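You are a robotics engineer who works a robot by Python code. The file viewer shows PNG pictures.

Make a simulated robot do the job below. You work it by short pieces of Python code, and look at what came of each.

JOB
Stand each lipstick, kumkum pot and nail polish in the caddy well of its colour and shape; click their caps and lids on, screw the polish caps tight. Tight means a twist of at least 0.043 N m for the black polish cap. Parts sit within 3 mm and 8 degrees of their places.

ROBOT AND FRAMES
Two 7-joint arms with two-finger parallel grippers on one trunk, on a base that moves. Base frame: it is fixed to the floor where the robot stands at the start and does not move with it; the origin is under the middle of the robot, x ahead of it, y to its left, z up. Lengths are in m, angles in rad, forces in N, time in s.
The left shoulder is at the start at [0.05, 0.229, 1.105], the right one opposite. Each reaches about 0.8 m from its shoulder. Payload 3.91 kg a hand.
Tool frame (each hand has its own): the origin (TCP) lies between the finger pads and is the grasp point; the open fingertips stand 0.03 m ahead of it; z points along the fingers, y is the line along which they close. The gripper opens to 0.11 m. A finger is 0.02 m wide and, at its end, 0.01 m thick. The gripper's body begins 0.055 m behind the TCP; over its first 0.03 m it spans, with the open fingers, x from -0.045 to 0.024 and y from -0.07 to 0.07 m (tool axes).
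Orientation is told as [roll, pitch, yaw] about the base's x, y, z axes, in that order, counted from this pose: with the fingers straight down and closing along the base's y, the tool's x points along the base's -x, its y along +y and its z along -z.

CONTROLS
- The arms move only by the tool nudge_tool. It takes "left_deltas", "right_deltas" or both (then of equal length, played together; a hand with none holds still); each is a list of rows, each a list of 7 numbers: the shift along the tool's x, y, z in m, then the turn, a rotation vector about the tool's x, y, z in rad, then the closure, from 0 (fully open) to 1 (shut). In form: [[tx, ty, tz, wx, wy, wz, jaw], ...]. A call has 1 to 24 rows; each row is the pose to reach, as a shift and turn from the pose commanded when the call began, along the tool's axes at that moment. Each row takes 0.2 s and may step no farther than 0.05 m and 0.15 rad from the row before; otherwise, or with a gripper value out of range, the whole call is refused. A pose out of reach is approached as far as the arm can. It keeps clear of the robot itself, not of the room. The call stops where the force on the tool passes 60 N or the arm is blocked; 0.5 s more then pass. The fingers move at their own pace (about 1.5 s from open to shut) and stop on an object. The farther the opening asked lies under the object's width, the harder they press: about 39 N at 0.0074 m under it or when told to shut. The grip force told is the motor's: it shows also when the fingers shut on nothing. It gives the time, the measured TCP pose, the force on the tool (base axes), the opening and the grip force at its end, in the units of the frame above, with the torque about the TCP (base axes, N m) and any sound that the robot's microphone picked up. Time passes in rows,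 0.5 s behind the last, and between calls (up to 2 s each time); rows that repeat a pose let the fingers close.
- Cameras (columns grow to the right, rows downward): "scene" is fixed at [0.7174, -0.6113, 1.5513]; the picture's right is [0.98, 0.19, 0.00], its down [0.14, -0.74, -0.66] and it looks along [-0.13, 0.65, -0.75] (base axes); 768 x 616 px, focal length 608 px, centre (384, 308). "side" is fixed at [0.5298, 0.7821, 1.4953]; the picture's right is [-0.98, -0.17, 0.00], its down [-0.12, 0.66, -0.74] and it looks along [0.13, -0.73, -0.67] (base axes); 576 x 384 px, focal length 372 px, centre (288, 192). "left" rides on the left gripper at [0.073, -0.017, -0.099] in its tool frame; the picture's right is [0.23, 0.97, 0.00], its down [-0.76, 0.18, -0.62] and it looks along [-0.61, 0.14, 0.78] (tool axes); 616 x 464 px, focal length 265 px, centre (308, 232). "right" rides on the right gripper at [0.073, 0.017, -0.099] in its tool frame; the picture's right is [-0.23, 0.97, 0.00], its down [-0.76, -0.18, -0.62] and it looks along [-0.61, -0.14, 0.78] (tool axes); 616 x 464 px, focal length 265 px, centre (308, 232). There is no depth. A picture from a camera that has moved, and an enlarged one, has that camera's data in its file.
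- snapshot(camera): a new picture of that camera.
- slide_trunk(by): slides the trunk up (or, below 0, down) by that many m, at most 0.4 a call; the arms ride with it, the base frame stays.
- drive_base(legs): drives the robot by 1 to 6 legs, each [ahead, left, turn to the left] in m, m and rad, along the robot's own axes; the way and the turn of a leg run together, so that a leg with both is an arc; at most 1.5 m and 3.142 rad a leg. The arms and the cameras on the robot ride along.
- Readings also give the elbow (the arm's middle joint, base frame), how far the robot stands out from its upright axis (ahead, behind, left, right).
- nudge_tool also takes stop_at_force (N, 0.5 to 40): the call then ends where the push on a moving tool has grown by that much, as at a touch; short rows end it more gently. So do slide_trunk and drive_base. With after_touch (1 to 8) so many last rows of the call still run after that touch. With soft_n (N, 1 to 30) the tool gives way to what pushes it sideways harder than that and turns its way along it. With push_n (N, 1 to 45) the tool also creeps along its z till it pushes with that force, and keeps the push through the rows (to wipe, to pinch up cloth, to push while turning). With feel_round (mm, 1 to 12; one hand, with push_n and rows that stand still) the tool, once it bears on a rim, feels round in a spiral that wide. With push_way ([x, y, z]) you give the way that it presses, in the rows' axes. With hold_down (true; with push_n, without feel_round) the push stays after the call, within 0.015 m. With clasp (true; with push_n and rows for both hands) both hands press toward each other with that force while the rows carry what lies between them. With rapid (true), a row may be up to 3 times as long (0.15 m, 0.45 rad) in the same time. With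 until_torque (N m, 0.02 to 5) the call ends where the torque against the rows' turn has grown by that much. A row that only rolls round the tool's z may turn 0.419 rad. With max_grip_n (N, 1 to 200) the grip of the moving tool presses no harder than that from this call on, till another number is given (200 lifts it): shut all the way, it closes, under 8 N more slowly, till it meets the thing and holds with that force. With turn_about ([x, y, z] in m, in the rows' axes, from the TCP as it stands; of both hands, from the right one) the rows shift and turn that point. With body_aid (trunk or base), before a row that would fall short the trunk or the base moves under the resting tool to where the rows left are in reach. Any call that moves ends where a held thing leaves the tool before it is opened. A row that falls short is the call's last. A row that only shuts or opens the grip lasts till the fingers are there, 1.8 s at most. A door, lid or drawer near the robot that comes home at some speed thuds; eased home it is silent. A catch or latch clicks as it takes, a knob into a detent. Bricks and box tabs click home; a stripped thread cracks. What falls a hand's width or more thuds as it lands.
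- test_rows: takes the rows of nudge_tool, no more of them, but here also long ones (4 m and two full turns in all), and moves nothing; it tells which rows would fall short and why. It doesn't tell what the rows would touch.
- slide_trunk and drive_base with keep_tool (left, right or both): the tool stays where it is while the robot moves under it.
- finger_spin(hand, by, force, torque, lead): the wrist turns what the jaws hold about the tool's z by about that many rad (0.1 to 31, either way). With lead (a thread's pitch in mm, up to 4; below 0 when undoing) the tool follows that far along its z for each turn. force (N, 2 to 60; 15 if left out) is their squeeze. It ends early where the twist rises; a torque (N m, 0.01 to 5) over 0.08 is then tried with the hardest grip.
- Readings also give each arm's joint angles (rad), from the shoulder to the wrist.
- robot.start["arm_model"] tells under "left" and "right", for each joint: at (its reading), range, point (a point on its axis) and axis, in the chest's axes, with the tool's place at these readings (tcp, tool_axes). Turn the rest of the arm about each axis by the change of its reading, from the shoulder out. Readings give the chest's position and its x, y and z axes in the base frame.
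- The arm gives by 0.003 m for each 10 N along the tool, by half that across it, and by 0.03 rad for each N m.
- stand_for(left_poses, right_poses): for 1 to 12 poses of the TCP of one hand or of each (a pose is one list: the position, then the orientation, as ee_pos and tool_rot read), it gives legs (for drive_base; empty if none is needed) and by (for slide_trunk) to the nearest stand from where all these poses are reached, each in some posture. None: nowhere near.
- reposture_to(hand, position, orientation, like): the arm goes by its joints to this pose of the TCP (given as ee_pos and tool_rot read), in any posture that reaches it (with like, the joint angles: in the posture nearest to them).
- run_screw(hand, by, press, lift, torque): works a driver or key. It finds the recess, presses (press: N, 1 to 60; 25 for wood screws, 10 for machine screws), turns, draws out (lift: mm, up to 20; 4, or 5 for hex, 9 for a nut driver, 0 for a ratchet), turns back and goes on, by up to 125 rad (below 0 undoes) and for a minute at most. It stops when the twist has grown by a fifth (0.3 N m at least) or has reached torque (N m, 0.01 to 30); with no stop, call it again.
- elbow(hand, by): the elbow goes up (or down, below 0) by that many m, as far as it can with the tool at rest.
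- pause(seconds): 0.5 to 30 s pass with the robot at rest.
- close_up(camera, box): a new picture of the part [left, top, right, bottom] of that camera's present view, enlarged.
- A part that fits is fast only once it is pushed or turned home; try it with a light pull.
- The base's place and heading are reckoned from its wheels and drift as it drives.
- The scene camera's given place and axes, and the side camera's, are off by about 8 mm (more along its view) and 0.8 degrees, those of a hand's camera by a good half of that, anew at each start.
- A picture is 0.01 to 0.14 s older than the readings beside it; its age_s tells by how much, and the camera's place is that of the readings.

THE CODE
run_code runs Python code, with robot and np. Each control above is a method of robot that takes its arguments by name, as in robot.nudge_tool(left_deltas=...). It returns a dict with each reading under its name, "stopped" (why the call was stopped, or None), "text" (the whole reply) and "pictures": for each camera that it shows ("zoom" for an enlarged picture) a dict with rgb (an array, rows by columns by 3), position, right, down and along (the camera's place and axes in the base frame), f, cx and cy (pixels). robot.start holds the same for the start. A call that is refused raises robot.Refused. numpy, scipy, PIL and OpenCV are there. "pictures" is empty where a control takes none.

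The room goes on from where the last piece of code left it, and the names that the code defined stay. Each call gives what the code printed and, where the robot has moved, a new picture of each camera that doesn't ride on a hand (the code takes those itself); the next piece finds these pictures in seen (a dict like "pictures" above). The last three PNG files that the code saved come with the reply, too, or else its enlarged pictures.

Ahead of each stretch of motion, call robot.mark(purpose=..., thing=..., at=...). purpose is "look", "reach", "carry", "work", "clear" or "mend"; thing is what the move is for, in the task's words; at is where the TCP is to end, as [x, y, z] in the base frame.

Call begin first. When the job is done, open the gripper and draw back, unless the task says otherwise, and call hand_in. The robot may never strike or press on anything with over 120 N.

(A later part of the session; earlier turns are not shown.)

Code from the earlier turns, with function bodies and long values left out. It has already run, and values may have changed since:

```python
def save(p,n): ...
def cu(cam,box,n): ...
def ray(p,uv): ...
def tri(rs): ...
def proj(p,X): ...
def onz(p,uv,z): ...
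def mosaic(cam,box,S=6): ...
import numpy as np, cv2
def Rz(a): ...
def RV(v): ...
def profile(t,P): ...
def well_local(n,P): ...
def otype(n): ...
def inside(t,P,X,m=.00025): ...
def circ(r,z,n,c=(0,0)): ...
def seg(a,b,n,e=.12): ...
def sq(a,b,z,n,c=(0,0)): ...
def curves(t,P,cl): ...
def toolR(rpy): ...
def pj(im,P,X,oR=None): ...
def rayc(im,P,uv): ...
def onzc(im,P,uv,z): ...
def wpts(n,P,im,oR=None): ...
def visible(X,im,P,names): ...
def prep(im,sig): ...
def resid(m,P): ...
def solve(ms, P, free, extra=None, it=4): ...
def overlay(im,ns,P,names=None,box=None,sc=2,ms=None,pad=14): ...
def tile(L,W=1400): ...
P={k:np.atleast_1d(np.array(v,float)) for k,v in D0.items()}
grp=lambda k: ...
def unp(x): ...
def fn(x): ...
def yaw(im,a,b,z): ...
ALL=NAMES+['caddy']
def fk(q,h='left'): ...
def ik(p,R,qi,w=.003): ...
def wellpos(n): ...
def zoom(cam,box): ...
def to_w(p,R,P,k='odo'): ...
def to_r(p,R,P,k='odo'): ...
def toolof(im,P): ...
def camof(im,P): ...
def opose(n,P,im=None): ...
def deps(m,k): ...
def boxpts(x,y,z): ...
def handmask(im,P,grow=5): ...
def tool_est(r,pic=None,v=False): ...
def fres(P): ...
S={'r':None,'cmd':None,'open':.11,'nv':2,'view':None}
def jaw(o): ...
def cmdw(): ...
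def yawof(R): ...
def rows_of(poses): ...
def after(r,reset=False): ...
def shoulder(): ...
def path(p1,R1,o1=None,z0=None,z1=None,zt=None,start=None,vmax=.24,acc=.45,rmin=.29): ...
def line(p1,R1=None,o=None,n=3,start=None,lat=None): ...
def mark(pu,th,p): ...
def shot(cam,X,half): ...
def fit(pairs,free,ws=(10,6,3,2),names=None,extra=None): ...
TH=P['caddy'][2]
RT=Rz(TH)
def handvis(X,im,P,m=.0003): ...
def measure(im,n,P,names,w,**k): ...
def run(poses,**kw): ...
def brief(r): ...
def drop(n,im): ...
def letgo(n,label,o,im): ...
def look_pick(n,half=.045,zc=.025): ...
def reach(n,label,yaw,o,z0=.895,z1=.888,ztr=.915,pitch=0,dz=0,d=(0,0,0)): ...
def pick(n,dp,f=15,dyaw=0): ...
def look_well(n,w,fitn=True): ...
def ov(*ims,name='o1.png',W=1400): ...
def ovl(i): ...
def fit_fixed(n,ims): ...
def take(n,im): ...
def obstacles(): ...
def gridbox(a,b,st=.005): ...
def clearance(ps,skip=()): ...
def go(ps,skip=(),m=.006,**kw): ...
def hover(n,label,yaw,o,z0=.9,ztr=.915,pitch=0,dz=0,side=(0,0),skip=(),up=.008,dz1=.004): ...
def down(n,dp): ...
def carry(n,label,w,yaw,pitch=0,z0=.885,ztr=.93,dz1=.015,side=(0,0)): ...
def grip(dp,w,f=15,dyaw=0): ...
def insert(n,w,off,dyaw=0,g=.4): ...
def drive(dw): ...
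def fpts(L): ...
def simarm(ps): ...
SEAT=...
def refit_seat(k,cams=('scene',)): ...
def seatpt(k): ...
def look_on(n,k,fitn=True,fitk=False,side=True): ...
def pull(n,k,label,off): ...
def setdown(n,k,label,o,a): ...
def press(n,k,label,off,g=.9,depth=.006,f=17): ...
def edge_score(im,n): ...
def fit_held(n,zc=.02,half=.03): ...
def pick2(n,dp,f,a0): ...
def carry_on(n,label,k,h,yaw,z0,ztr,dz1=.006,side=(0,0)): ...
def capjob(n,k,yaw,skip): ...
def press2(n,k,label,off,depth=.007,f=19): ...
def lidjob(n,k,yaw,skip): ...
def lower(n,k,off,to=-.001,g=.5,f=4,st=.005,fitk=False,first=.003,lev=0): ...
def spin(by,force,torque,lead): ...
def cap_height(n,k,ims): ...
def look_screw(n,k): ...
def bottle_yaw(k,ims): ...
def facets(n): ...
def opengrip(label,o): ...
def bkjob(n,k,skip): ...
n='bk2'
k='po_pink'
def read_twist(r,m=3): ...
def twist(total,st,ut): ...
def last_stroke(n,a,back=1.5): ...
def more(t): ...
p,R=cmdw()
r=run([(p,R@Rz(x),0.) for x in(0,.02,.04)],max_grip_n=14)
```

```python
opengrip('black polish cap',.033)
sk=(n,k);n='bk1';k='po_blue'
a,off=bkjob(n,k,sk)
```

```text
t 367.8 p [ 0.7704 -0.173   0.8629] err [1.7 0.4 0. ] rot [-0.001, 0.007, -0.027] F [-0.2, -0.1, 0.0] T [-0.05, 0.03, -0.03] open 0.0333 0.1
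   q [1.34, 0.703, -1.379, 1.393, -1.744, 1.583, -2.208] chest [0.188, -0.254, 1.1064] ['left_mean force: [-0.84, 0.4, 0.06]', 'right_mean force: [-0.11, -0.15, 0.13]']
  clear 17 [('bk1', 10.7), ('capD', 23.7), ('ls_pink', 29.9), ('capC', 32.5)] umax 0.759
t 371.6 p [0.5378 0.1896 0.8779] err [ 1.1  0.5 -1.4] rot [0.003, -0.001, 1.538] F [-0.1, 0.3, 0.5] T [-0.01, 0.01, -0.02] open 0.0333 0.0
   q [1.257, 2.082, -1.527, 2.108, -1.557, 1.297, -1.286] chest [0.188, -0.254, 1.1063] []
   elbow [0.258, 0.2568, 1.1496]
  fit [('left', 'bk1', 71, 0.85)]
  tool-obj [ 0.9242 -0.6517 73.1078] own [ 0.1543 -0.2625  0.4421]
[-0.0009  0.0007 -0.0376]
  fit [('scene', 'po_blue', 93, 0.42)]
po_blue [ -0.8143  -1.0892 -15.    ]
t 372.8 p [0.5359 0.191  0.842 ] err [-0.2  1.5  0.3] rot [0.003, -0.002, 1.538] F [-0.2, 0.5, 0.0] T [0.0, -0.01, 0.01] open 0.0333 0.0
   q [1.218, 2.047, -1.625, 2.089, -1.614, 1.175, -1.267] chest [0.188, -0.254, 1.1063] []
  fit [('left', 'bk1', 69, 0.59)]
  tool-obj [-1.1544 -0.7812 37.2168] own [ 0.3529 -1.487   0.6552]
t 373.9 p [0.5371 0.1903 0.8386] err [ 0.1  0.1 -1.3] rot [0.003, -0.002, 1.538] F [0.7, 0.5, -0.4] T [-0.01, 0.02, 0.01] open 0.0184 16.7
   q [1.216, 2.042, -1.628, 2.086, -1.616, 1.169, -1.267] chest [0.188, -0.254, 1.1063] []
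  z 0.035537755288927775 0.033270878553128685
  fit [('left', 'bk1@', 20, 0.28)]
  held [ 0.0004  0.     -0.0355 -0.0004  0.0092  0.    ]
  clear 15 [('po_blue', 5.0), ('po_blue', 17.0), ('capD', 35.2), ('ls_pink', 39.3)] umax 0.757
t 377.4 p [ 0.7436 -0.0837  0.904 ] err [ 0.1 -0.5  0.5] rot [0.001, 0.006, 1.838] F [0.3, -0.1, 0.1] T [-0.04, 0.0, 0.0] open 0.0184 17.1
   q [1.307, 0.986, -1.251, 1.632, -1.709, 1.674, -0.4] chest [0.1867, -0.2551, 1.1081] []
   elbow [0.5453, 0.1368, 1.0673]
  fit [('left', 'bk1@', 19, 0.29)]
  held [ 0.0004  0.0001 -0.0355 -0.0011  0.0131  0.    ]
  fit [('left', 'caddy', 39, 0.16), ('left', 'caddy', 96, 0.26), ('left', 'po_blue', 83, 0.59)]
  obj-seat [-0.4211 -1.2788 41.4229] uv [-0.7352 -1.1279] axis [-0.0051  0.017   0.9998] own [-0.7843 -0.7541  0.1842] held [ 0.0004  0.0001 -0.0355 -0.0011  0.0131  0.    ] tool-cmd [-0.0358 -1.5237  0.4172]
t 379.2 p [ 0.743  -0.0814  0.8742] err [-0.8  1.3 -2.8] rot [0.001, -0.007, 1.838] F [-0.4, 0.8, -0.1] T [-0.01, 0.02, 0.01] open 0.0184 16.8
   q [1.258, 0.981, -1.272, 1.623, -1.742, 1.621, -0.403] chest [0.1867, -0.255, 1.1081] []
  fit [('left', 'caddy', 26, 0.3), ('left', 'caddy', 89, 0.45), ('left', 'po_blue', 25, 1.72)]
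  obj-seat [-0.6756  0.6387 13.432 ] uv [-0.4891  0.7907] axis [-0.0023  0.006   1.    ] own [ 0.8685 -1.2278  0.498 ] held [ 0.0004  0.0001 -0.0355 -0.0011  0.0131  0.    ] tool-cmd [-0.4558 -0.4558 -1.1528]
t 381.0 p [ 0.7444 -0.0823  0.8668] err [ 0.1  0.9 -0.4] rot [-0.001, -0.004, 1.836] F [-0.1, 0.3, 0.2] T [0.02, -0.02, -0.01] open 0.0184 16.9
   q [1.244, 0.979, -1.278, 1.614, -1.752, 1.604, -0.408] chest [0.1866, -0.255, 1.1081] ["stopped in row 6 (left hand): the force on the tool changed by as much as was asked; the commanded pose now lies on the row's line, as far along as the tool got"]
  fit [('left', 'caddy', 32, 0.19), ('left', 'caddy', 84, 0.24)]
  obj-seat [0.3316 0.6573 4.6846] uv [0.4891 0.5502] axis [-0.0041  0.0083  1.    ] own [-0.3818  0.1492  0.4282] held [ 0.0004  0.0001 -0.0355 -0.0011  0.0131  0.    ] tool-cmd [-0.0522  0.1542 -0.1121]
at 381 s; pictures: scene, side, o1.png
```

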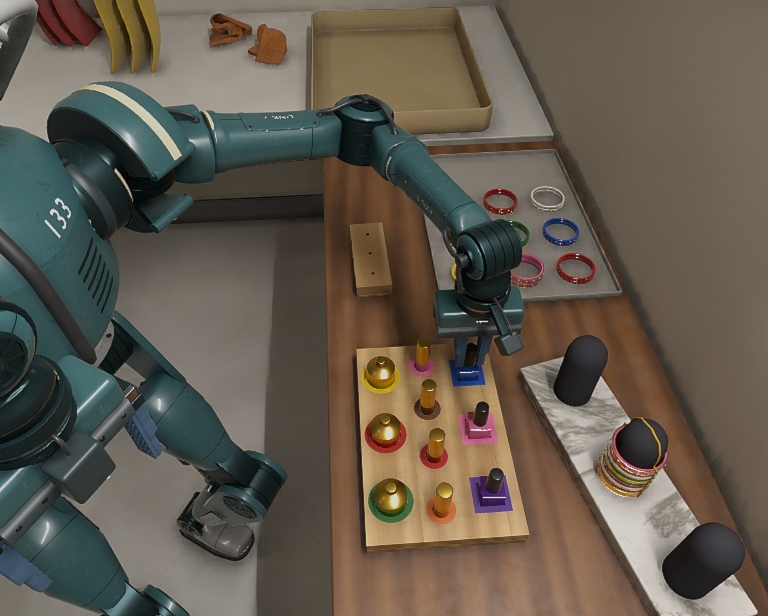

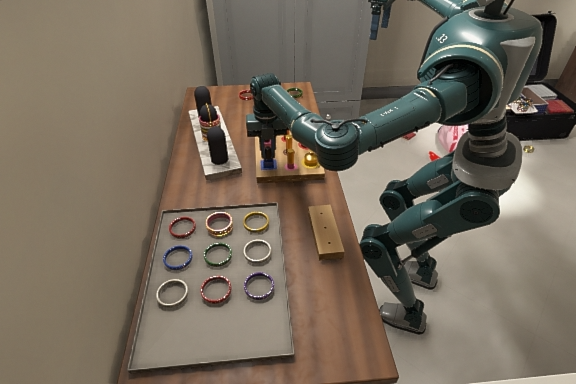

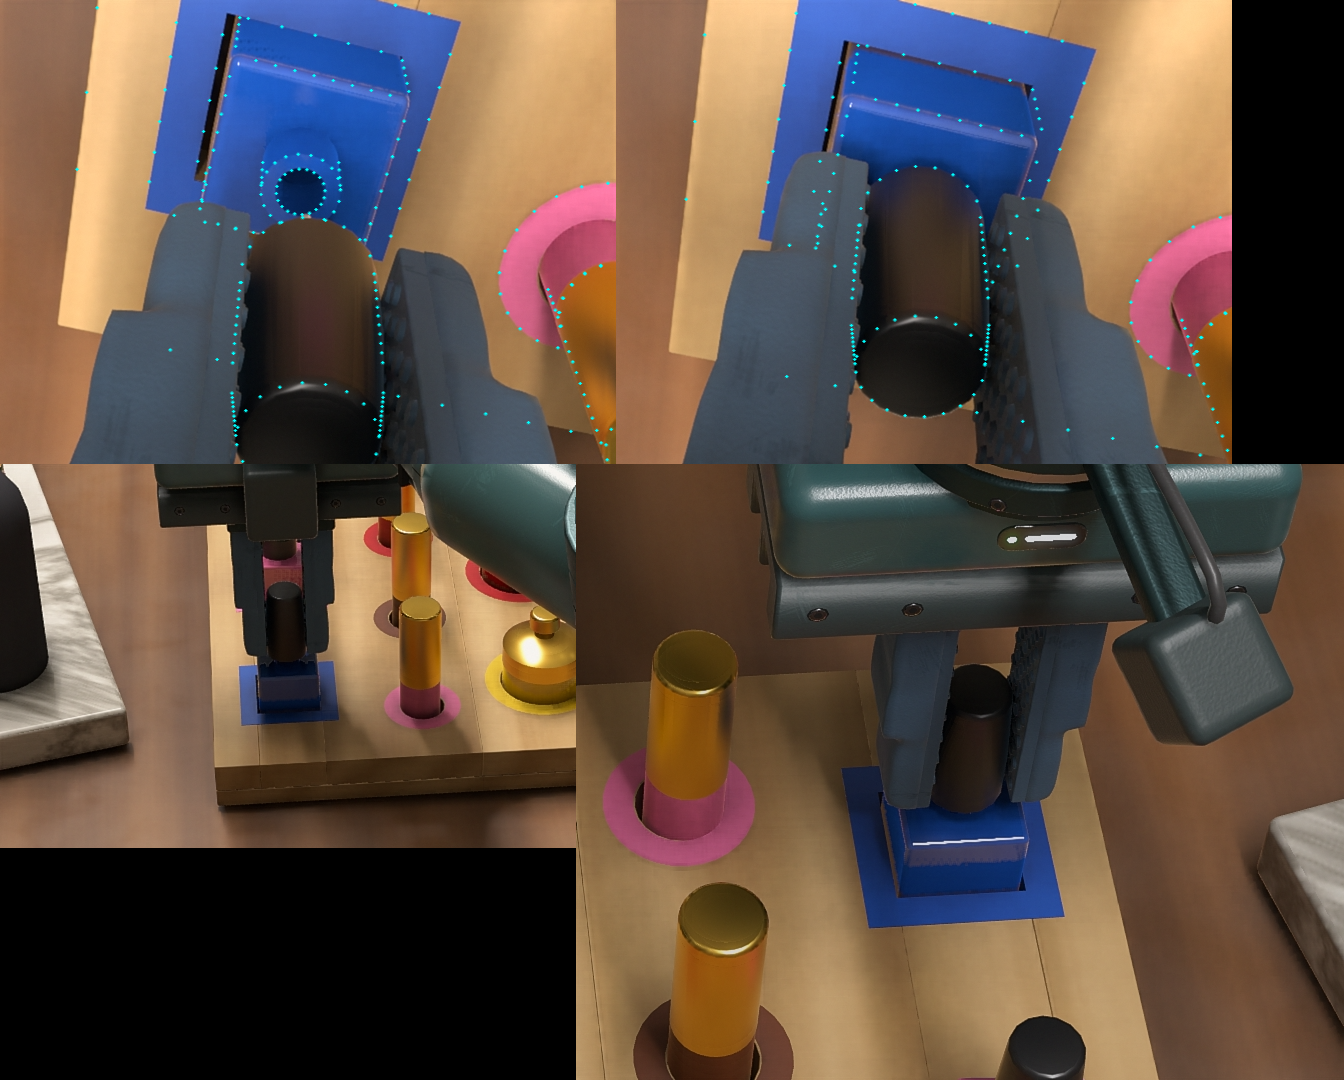

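```python
tp=toolof(a,P)[0];mark('work','black polish cap',tp-[0,0,.003])
drop(n,a)
r=spin(14,12,.08,3.0);print(r['stopped'],r['text'][-200:])
a=look_screw(n,k)
```

```text
t 416.2 p [ 0.7437 -0.0815  0.8618] err [ 0.2  0.3 -0. ] rot [-0.004, -0.004, 2.851] F [-0.8, -0.2, -0.3] T [0.01, 0.02, 0.05] open 0.0297 0.0
   q [1.045, 0.93, -1.007, 1.614, -1.874, 1.712, 0.574] chest [0.1867, -0.255, 1.1081] ['left_mean force: [0.07, -0.11, -0.18]', 'right_mean force: [-0.28, 0.0, 0.35]', 'fingers rolled: 12.549', 'strokes: 7']
the twist at the wrist rose to the torque asked for on: [0.1867, -0.255, 1.1081]
chest axes: [[0.9585, -0.2852, 0.0], [0.2852, 0.9585, 0.0], [0.0, 0.0, 1.0]]
fingers rolled: 12.549
strokes: 7
stopped: the twist at the wrist rose to the torque asked for
  fit [('left', 'caddy', 34, 0.23), ('left', 'caddy', 90, 0.26)]
  fit [('left', 'po_blue', 28, 0.8), ('scene', 'po_blue', 20, 0.82), ('side', 'po_blue', 23, 1.21)]
cap-seat [0.1459 0.0628 0.0118] [ 0.0008 -0.001 ] 63
bottle [ -0.3412  -0.6981 -14.5151] [ 0.0004 -0.     -0.0133] tool-cap [-0.5043  0.505  34.619 ]
at 416 s; pictures: scene, side, o1.png
```

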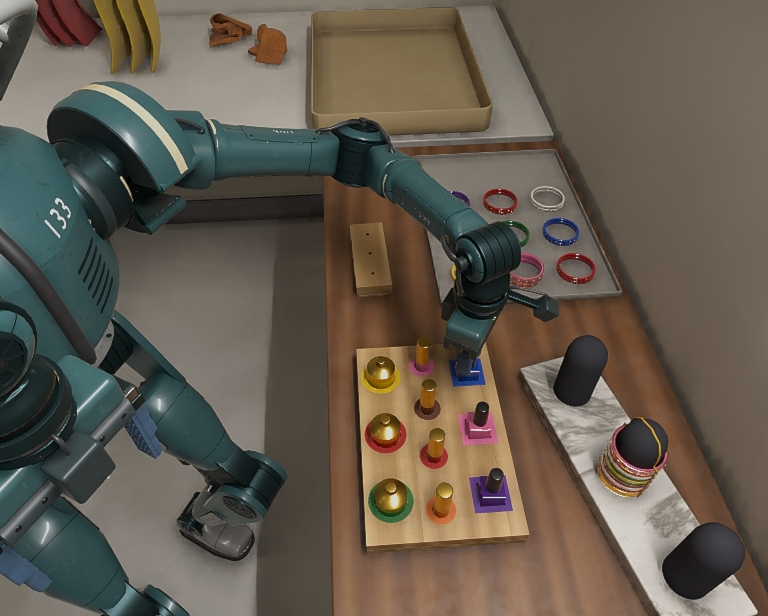

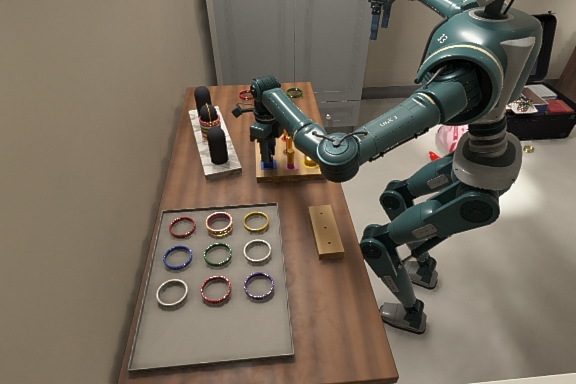

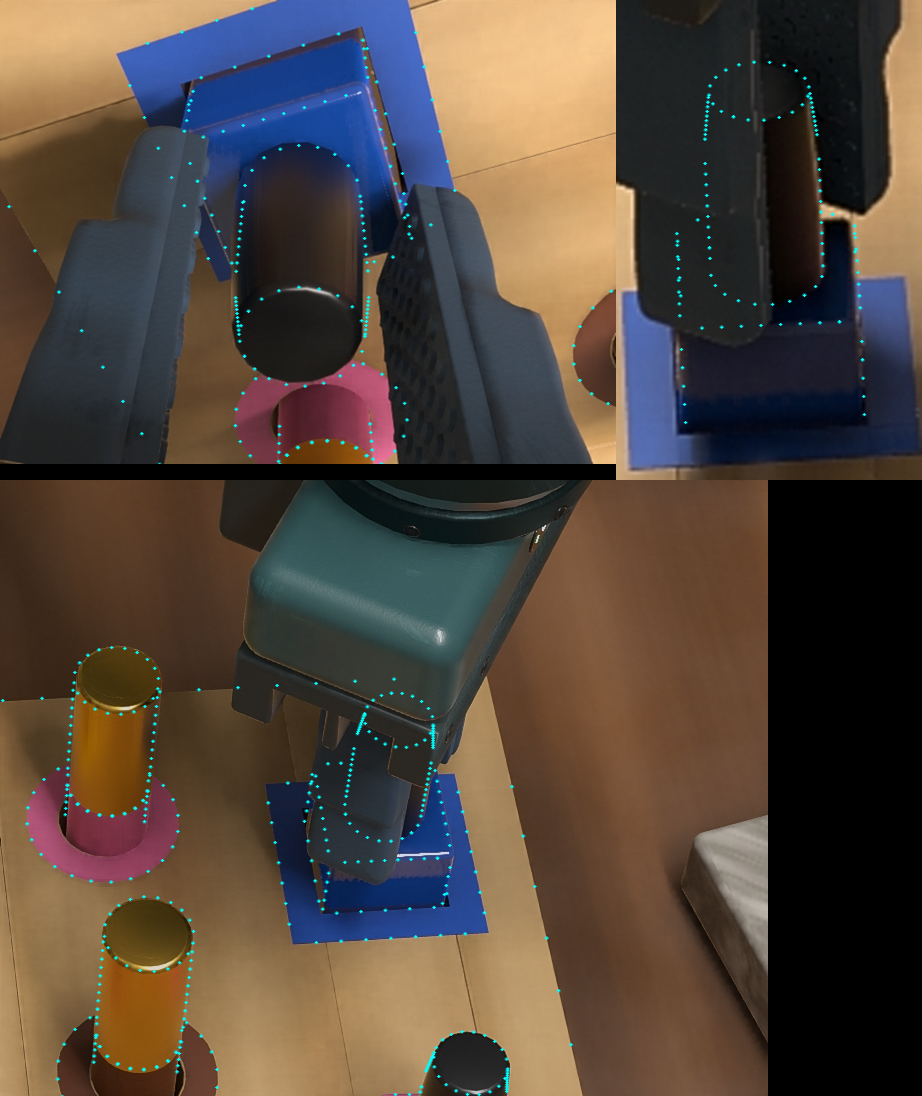

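```python
p1=RT@[.50,.06,1.0];mark('clear','black polish cap',p1)
go(path(p1,toolR([0,0,TH+1.2]),.11,z0=.905,z1=1.0,zt=1.0,vmax=.22,acc=.35),skip=(n,k))
ON={'capD':'ls_pink','capC':'ls_brown','capB':'ls_red','capA':'ls_orange','lid3':'pot_green','lid2':'pot_red','lid1':'pot_yellow','bk3':'po_purple','bk2':'po_pink','bk1':'po_blue'}
Cc=opose('caddy',P)[0];c=shot('scene',Cc,.15);e=shot('side',Cc+[0,0,.02],.12);cd0=P['caddy'].copy()
fit([(c,'caddy'),(e,'caddy')],{'caddy':(None,.005)},ws=(4,2));print('caddy moved',P['caddy']-cd0)
save(tile([c['rgb'],e['rgb']]),'o1.png');L=[]
for n_,k_ in ON.items():
    Wk=wellpos(SEAT[k_]);c=shot('scene',Wk+[0,0,.025],.03);e=shot('side',Wk+[0,0,.025],.03);best=None
    for dx,dy,yy in[(0,0,0),(.001,0,-.06),(-.001,0,-.03),(0,-.001,-.06),(0,.001,-.03)]:
        P[k_]=np.r_[Wk+[dx,dy,-.015],0,0,TH+yy];P[n_]=np.r_[seatpt(k_),0,0,0]
        fr={m:(P[m].copy(),np.r_[.002,.002,.002,.01,.01,.1 if m.startswith('po_') else 0]) for m in(n_,k_)}
        for w_ in(5,3,2):
            ms=[measure(i,m,P,ALL,w_) for i in(c,e) for m in(n_,k_)];solve(ms,P,fr,it=2)
        sc=sum((abs(resid(m,P))<.8).sum() for m in ms)
        if best is None or sc>best[0]:best=(sc,P[k_].copy(),P[n_].copy())
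    P[k_],P[n_]=best[1:]
    print(k_.ljust(10),'off mm',np.round((P[k_][:3]-Wk+[0,0,.015])*1e3,1),'tilt deg',round(np.degrees(np.linalg.norm(P[k_][3:5])),1),'yaw',round(np.degrees(P[k_][5]-TH),1) if k_.startswith('po_') else '-','| cap',np.round((P[n_][:3]-seatpt(k_))*1e3,1),round(np.degrees(np.linalg.norm(P[n_][3:5])),1))
    for i,s_ in((c,1),(e,2)):
        uv=pj(i,P,Wk+[0,0,.025]).astype(int);hw,hh=(130,150) if s_==1 else(60,75)
        L.append(cv2.resize(i['rgb'][uv[1]-hh:uv[1]+hh,uv[0]-hw:uv[0]+hw],None,fx=s_,fy=s_,interpolation=cv2.INTER_CUBIC))
save(tile(L,1500),'o2.png')
```

```text
clear 17 [('peg', 22.2), ('capD', 41.4), ('capC', 43.5), ('ls_pink', 43.7)] umax 0.811
t 420.0 p [0.4687 0.1878 1.0007] err [0.8 1.5 0.7] rot [-0.002, -0.004, 1.461] F [0.3, 0.5, -0.9] T [-0.02, 0.0, 0.0] open 0.1097 0.1
   q [1.452, 2.339, -1.208, 2.253, -1.333, 1.728, -1.442] chest [0.1867, -0.2549, 1.1079] []
   elbow [0.1762, 0.2331, 1.1352]
  fit [('scene', 'caddy', 311, 0.13), ('side', 'caddy', 287, 0.25)]
caddy moved [-0.     -0.     -0.0002]
ls_pink    off mm [ 1.  -0.7  0. ] tilt deg 0.3 yaw - | cap [ 0.3 -0.2  0.7] 0.1
ls_brown   off mm [-0.9 -0.3 -0.2] tilt deg 0.1 yaw - | cap [-0.  -0.2  0.9] 0.3
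ls_red     off mm [ 0.8 -1.  -0.2] tilt deg 0.2 yaw - | cap [ 0.3 -0.3  1. ] 0.2
ls_orange  off mm [ 0.3 -1.3 -0.2] tilt deg 0.1 yaw - | cap [ 0.  -0.1  1. ] 0.1
pot_green  off mm [ 0.1 -1.6 -0.3] tilt deg 0.1 yaw - | cap [-0.2  0.4  1.2] 0.1
pot_red    off mm [ 0.  -1.2 -0.3] tilt deg 0.1 yaw - | cap [-0.   0.3  1.2] 0.3
pot_yellow off mm [ 0.2 -0.4  0.9] tilt deg 0.2 yaw - | cap [-0.2  1.1  0.1] 0.1
po_purple  off mm [0.2 0.6 0.2] tilt deg 0.8 yaw -3.2 | cap [-0.2 -0.9  0.1] 0.8
po_pink    off mm [-0.1 -0.1 -0.2] tilt deg 0.5 yaw -4.2 | cap [ 0.2 -0.3  0.8] 0.5
po_blue    off mm [0.2 0.2 0.2] tilt deg 0.7 yaw -1.0 | cap [ 0.1 -0.3  0.3] 0.5
at 420 s; pictures: scene, side, o1.png, o2.png
```

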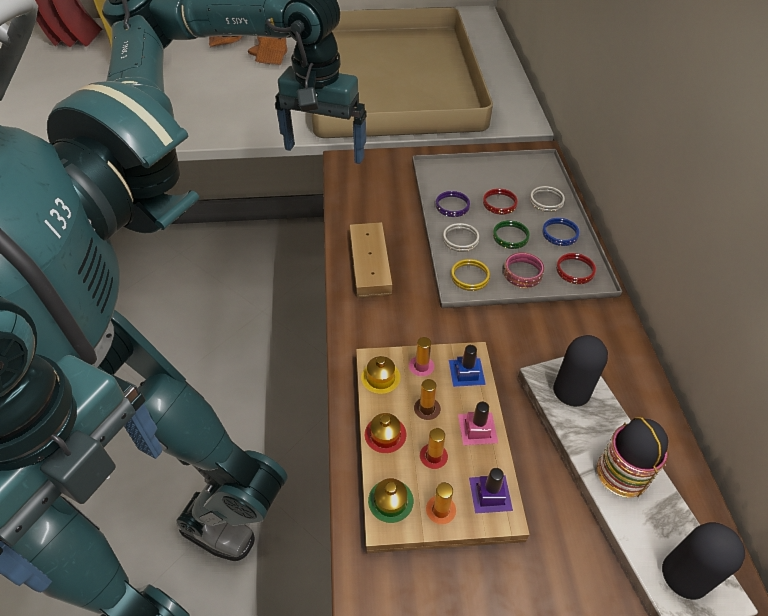

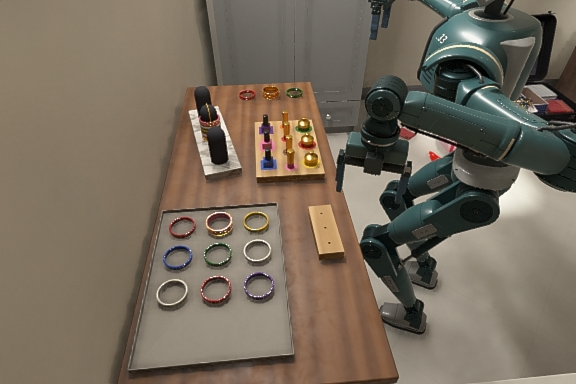

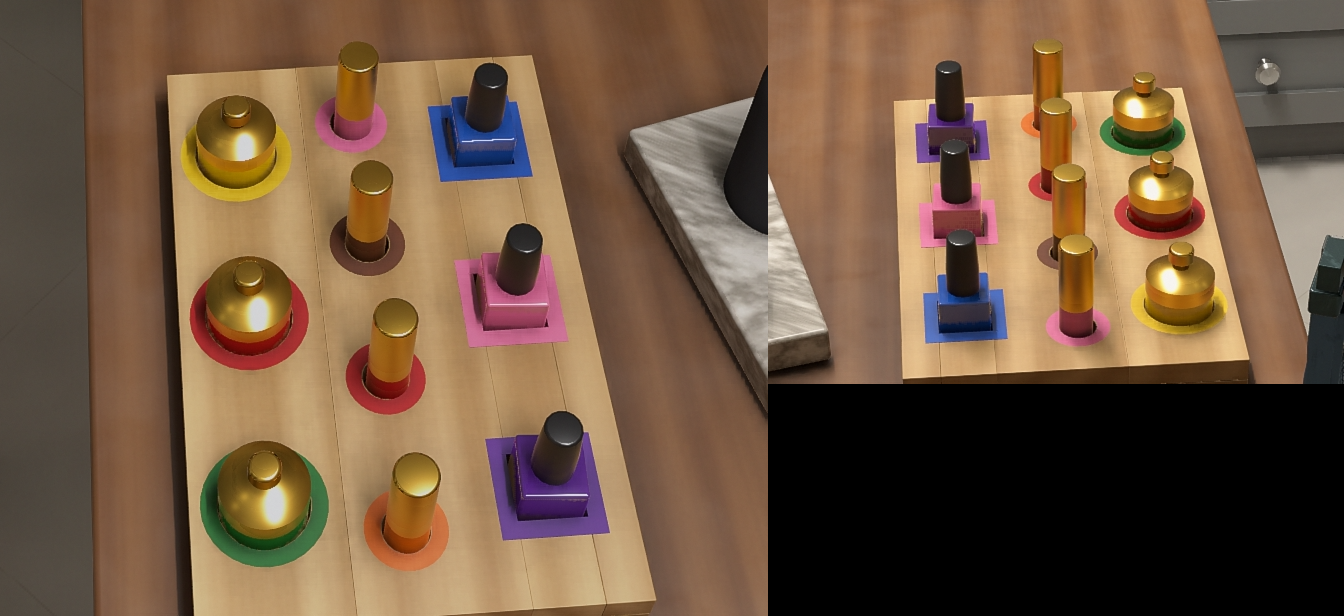

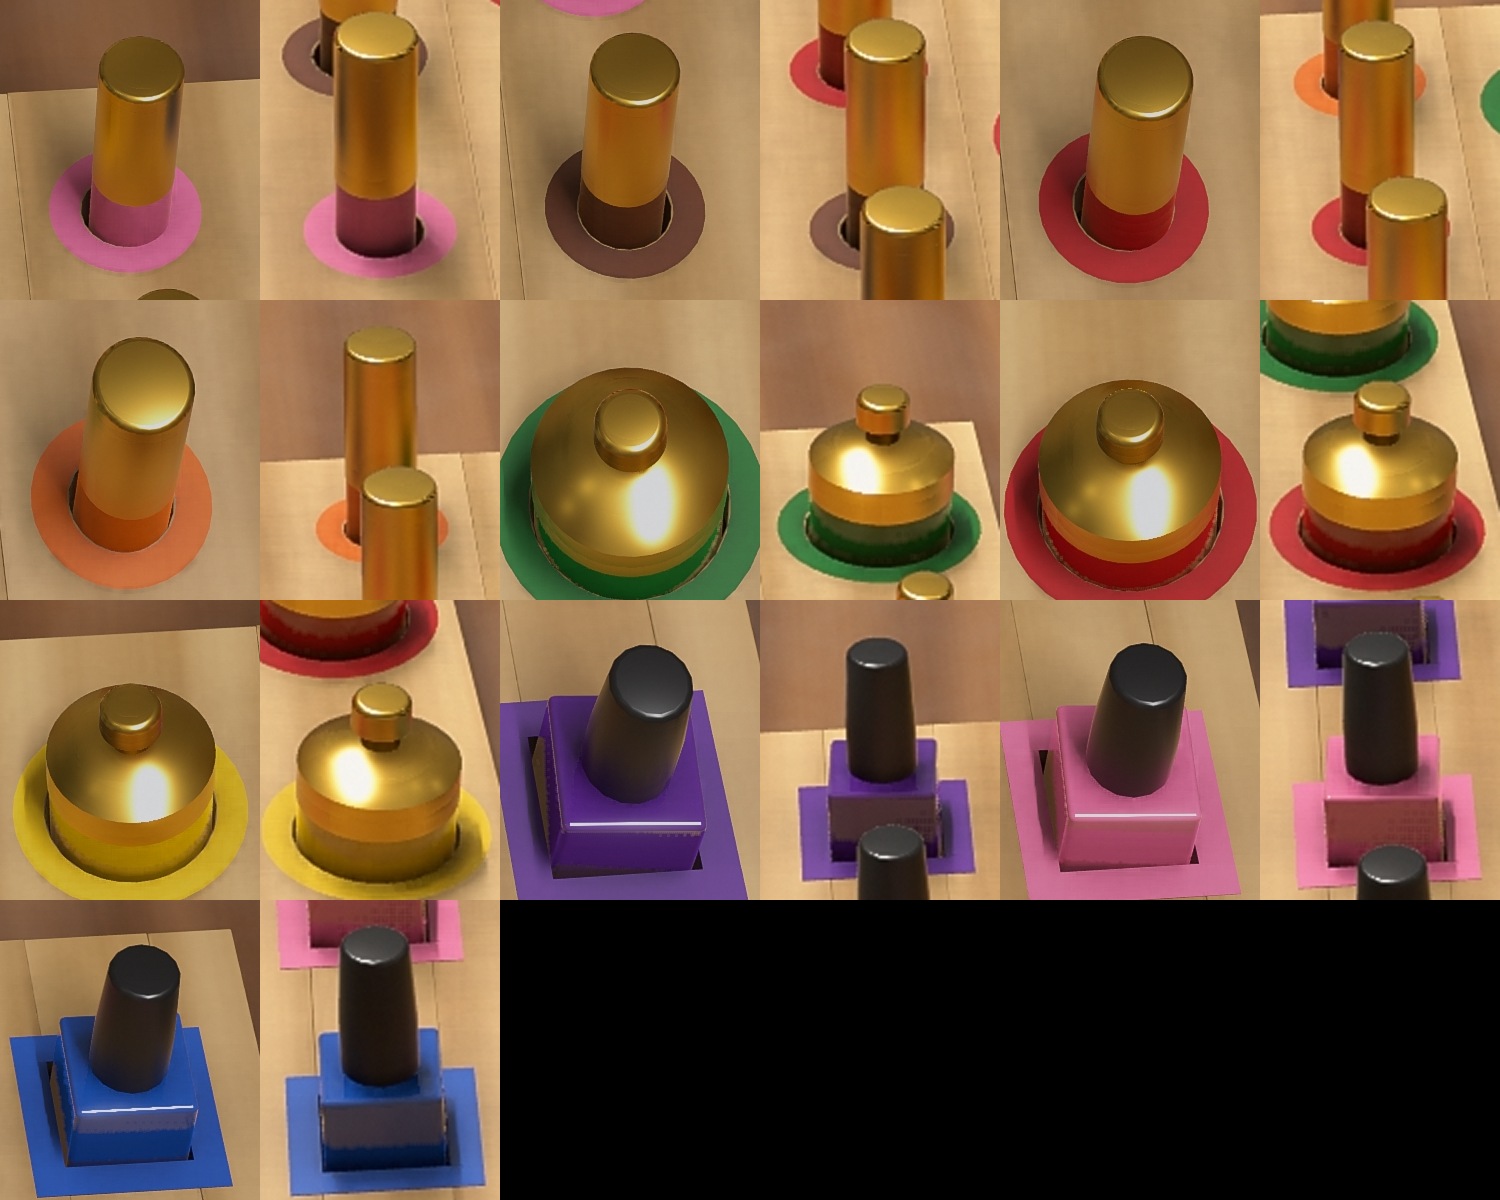

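Request:
hand_in()

```text
Handed in.
```

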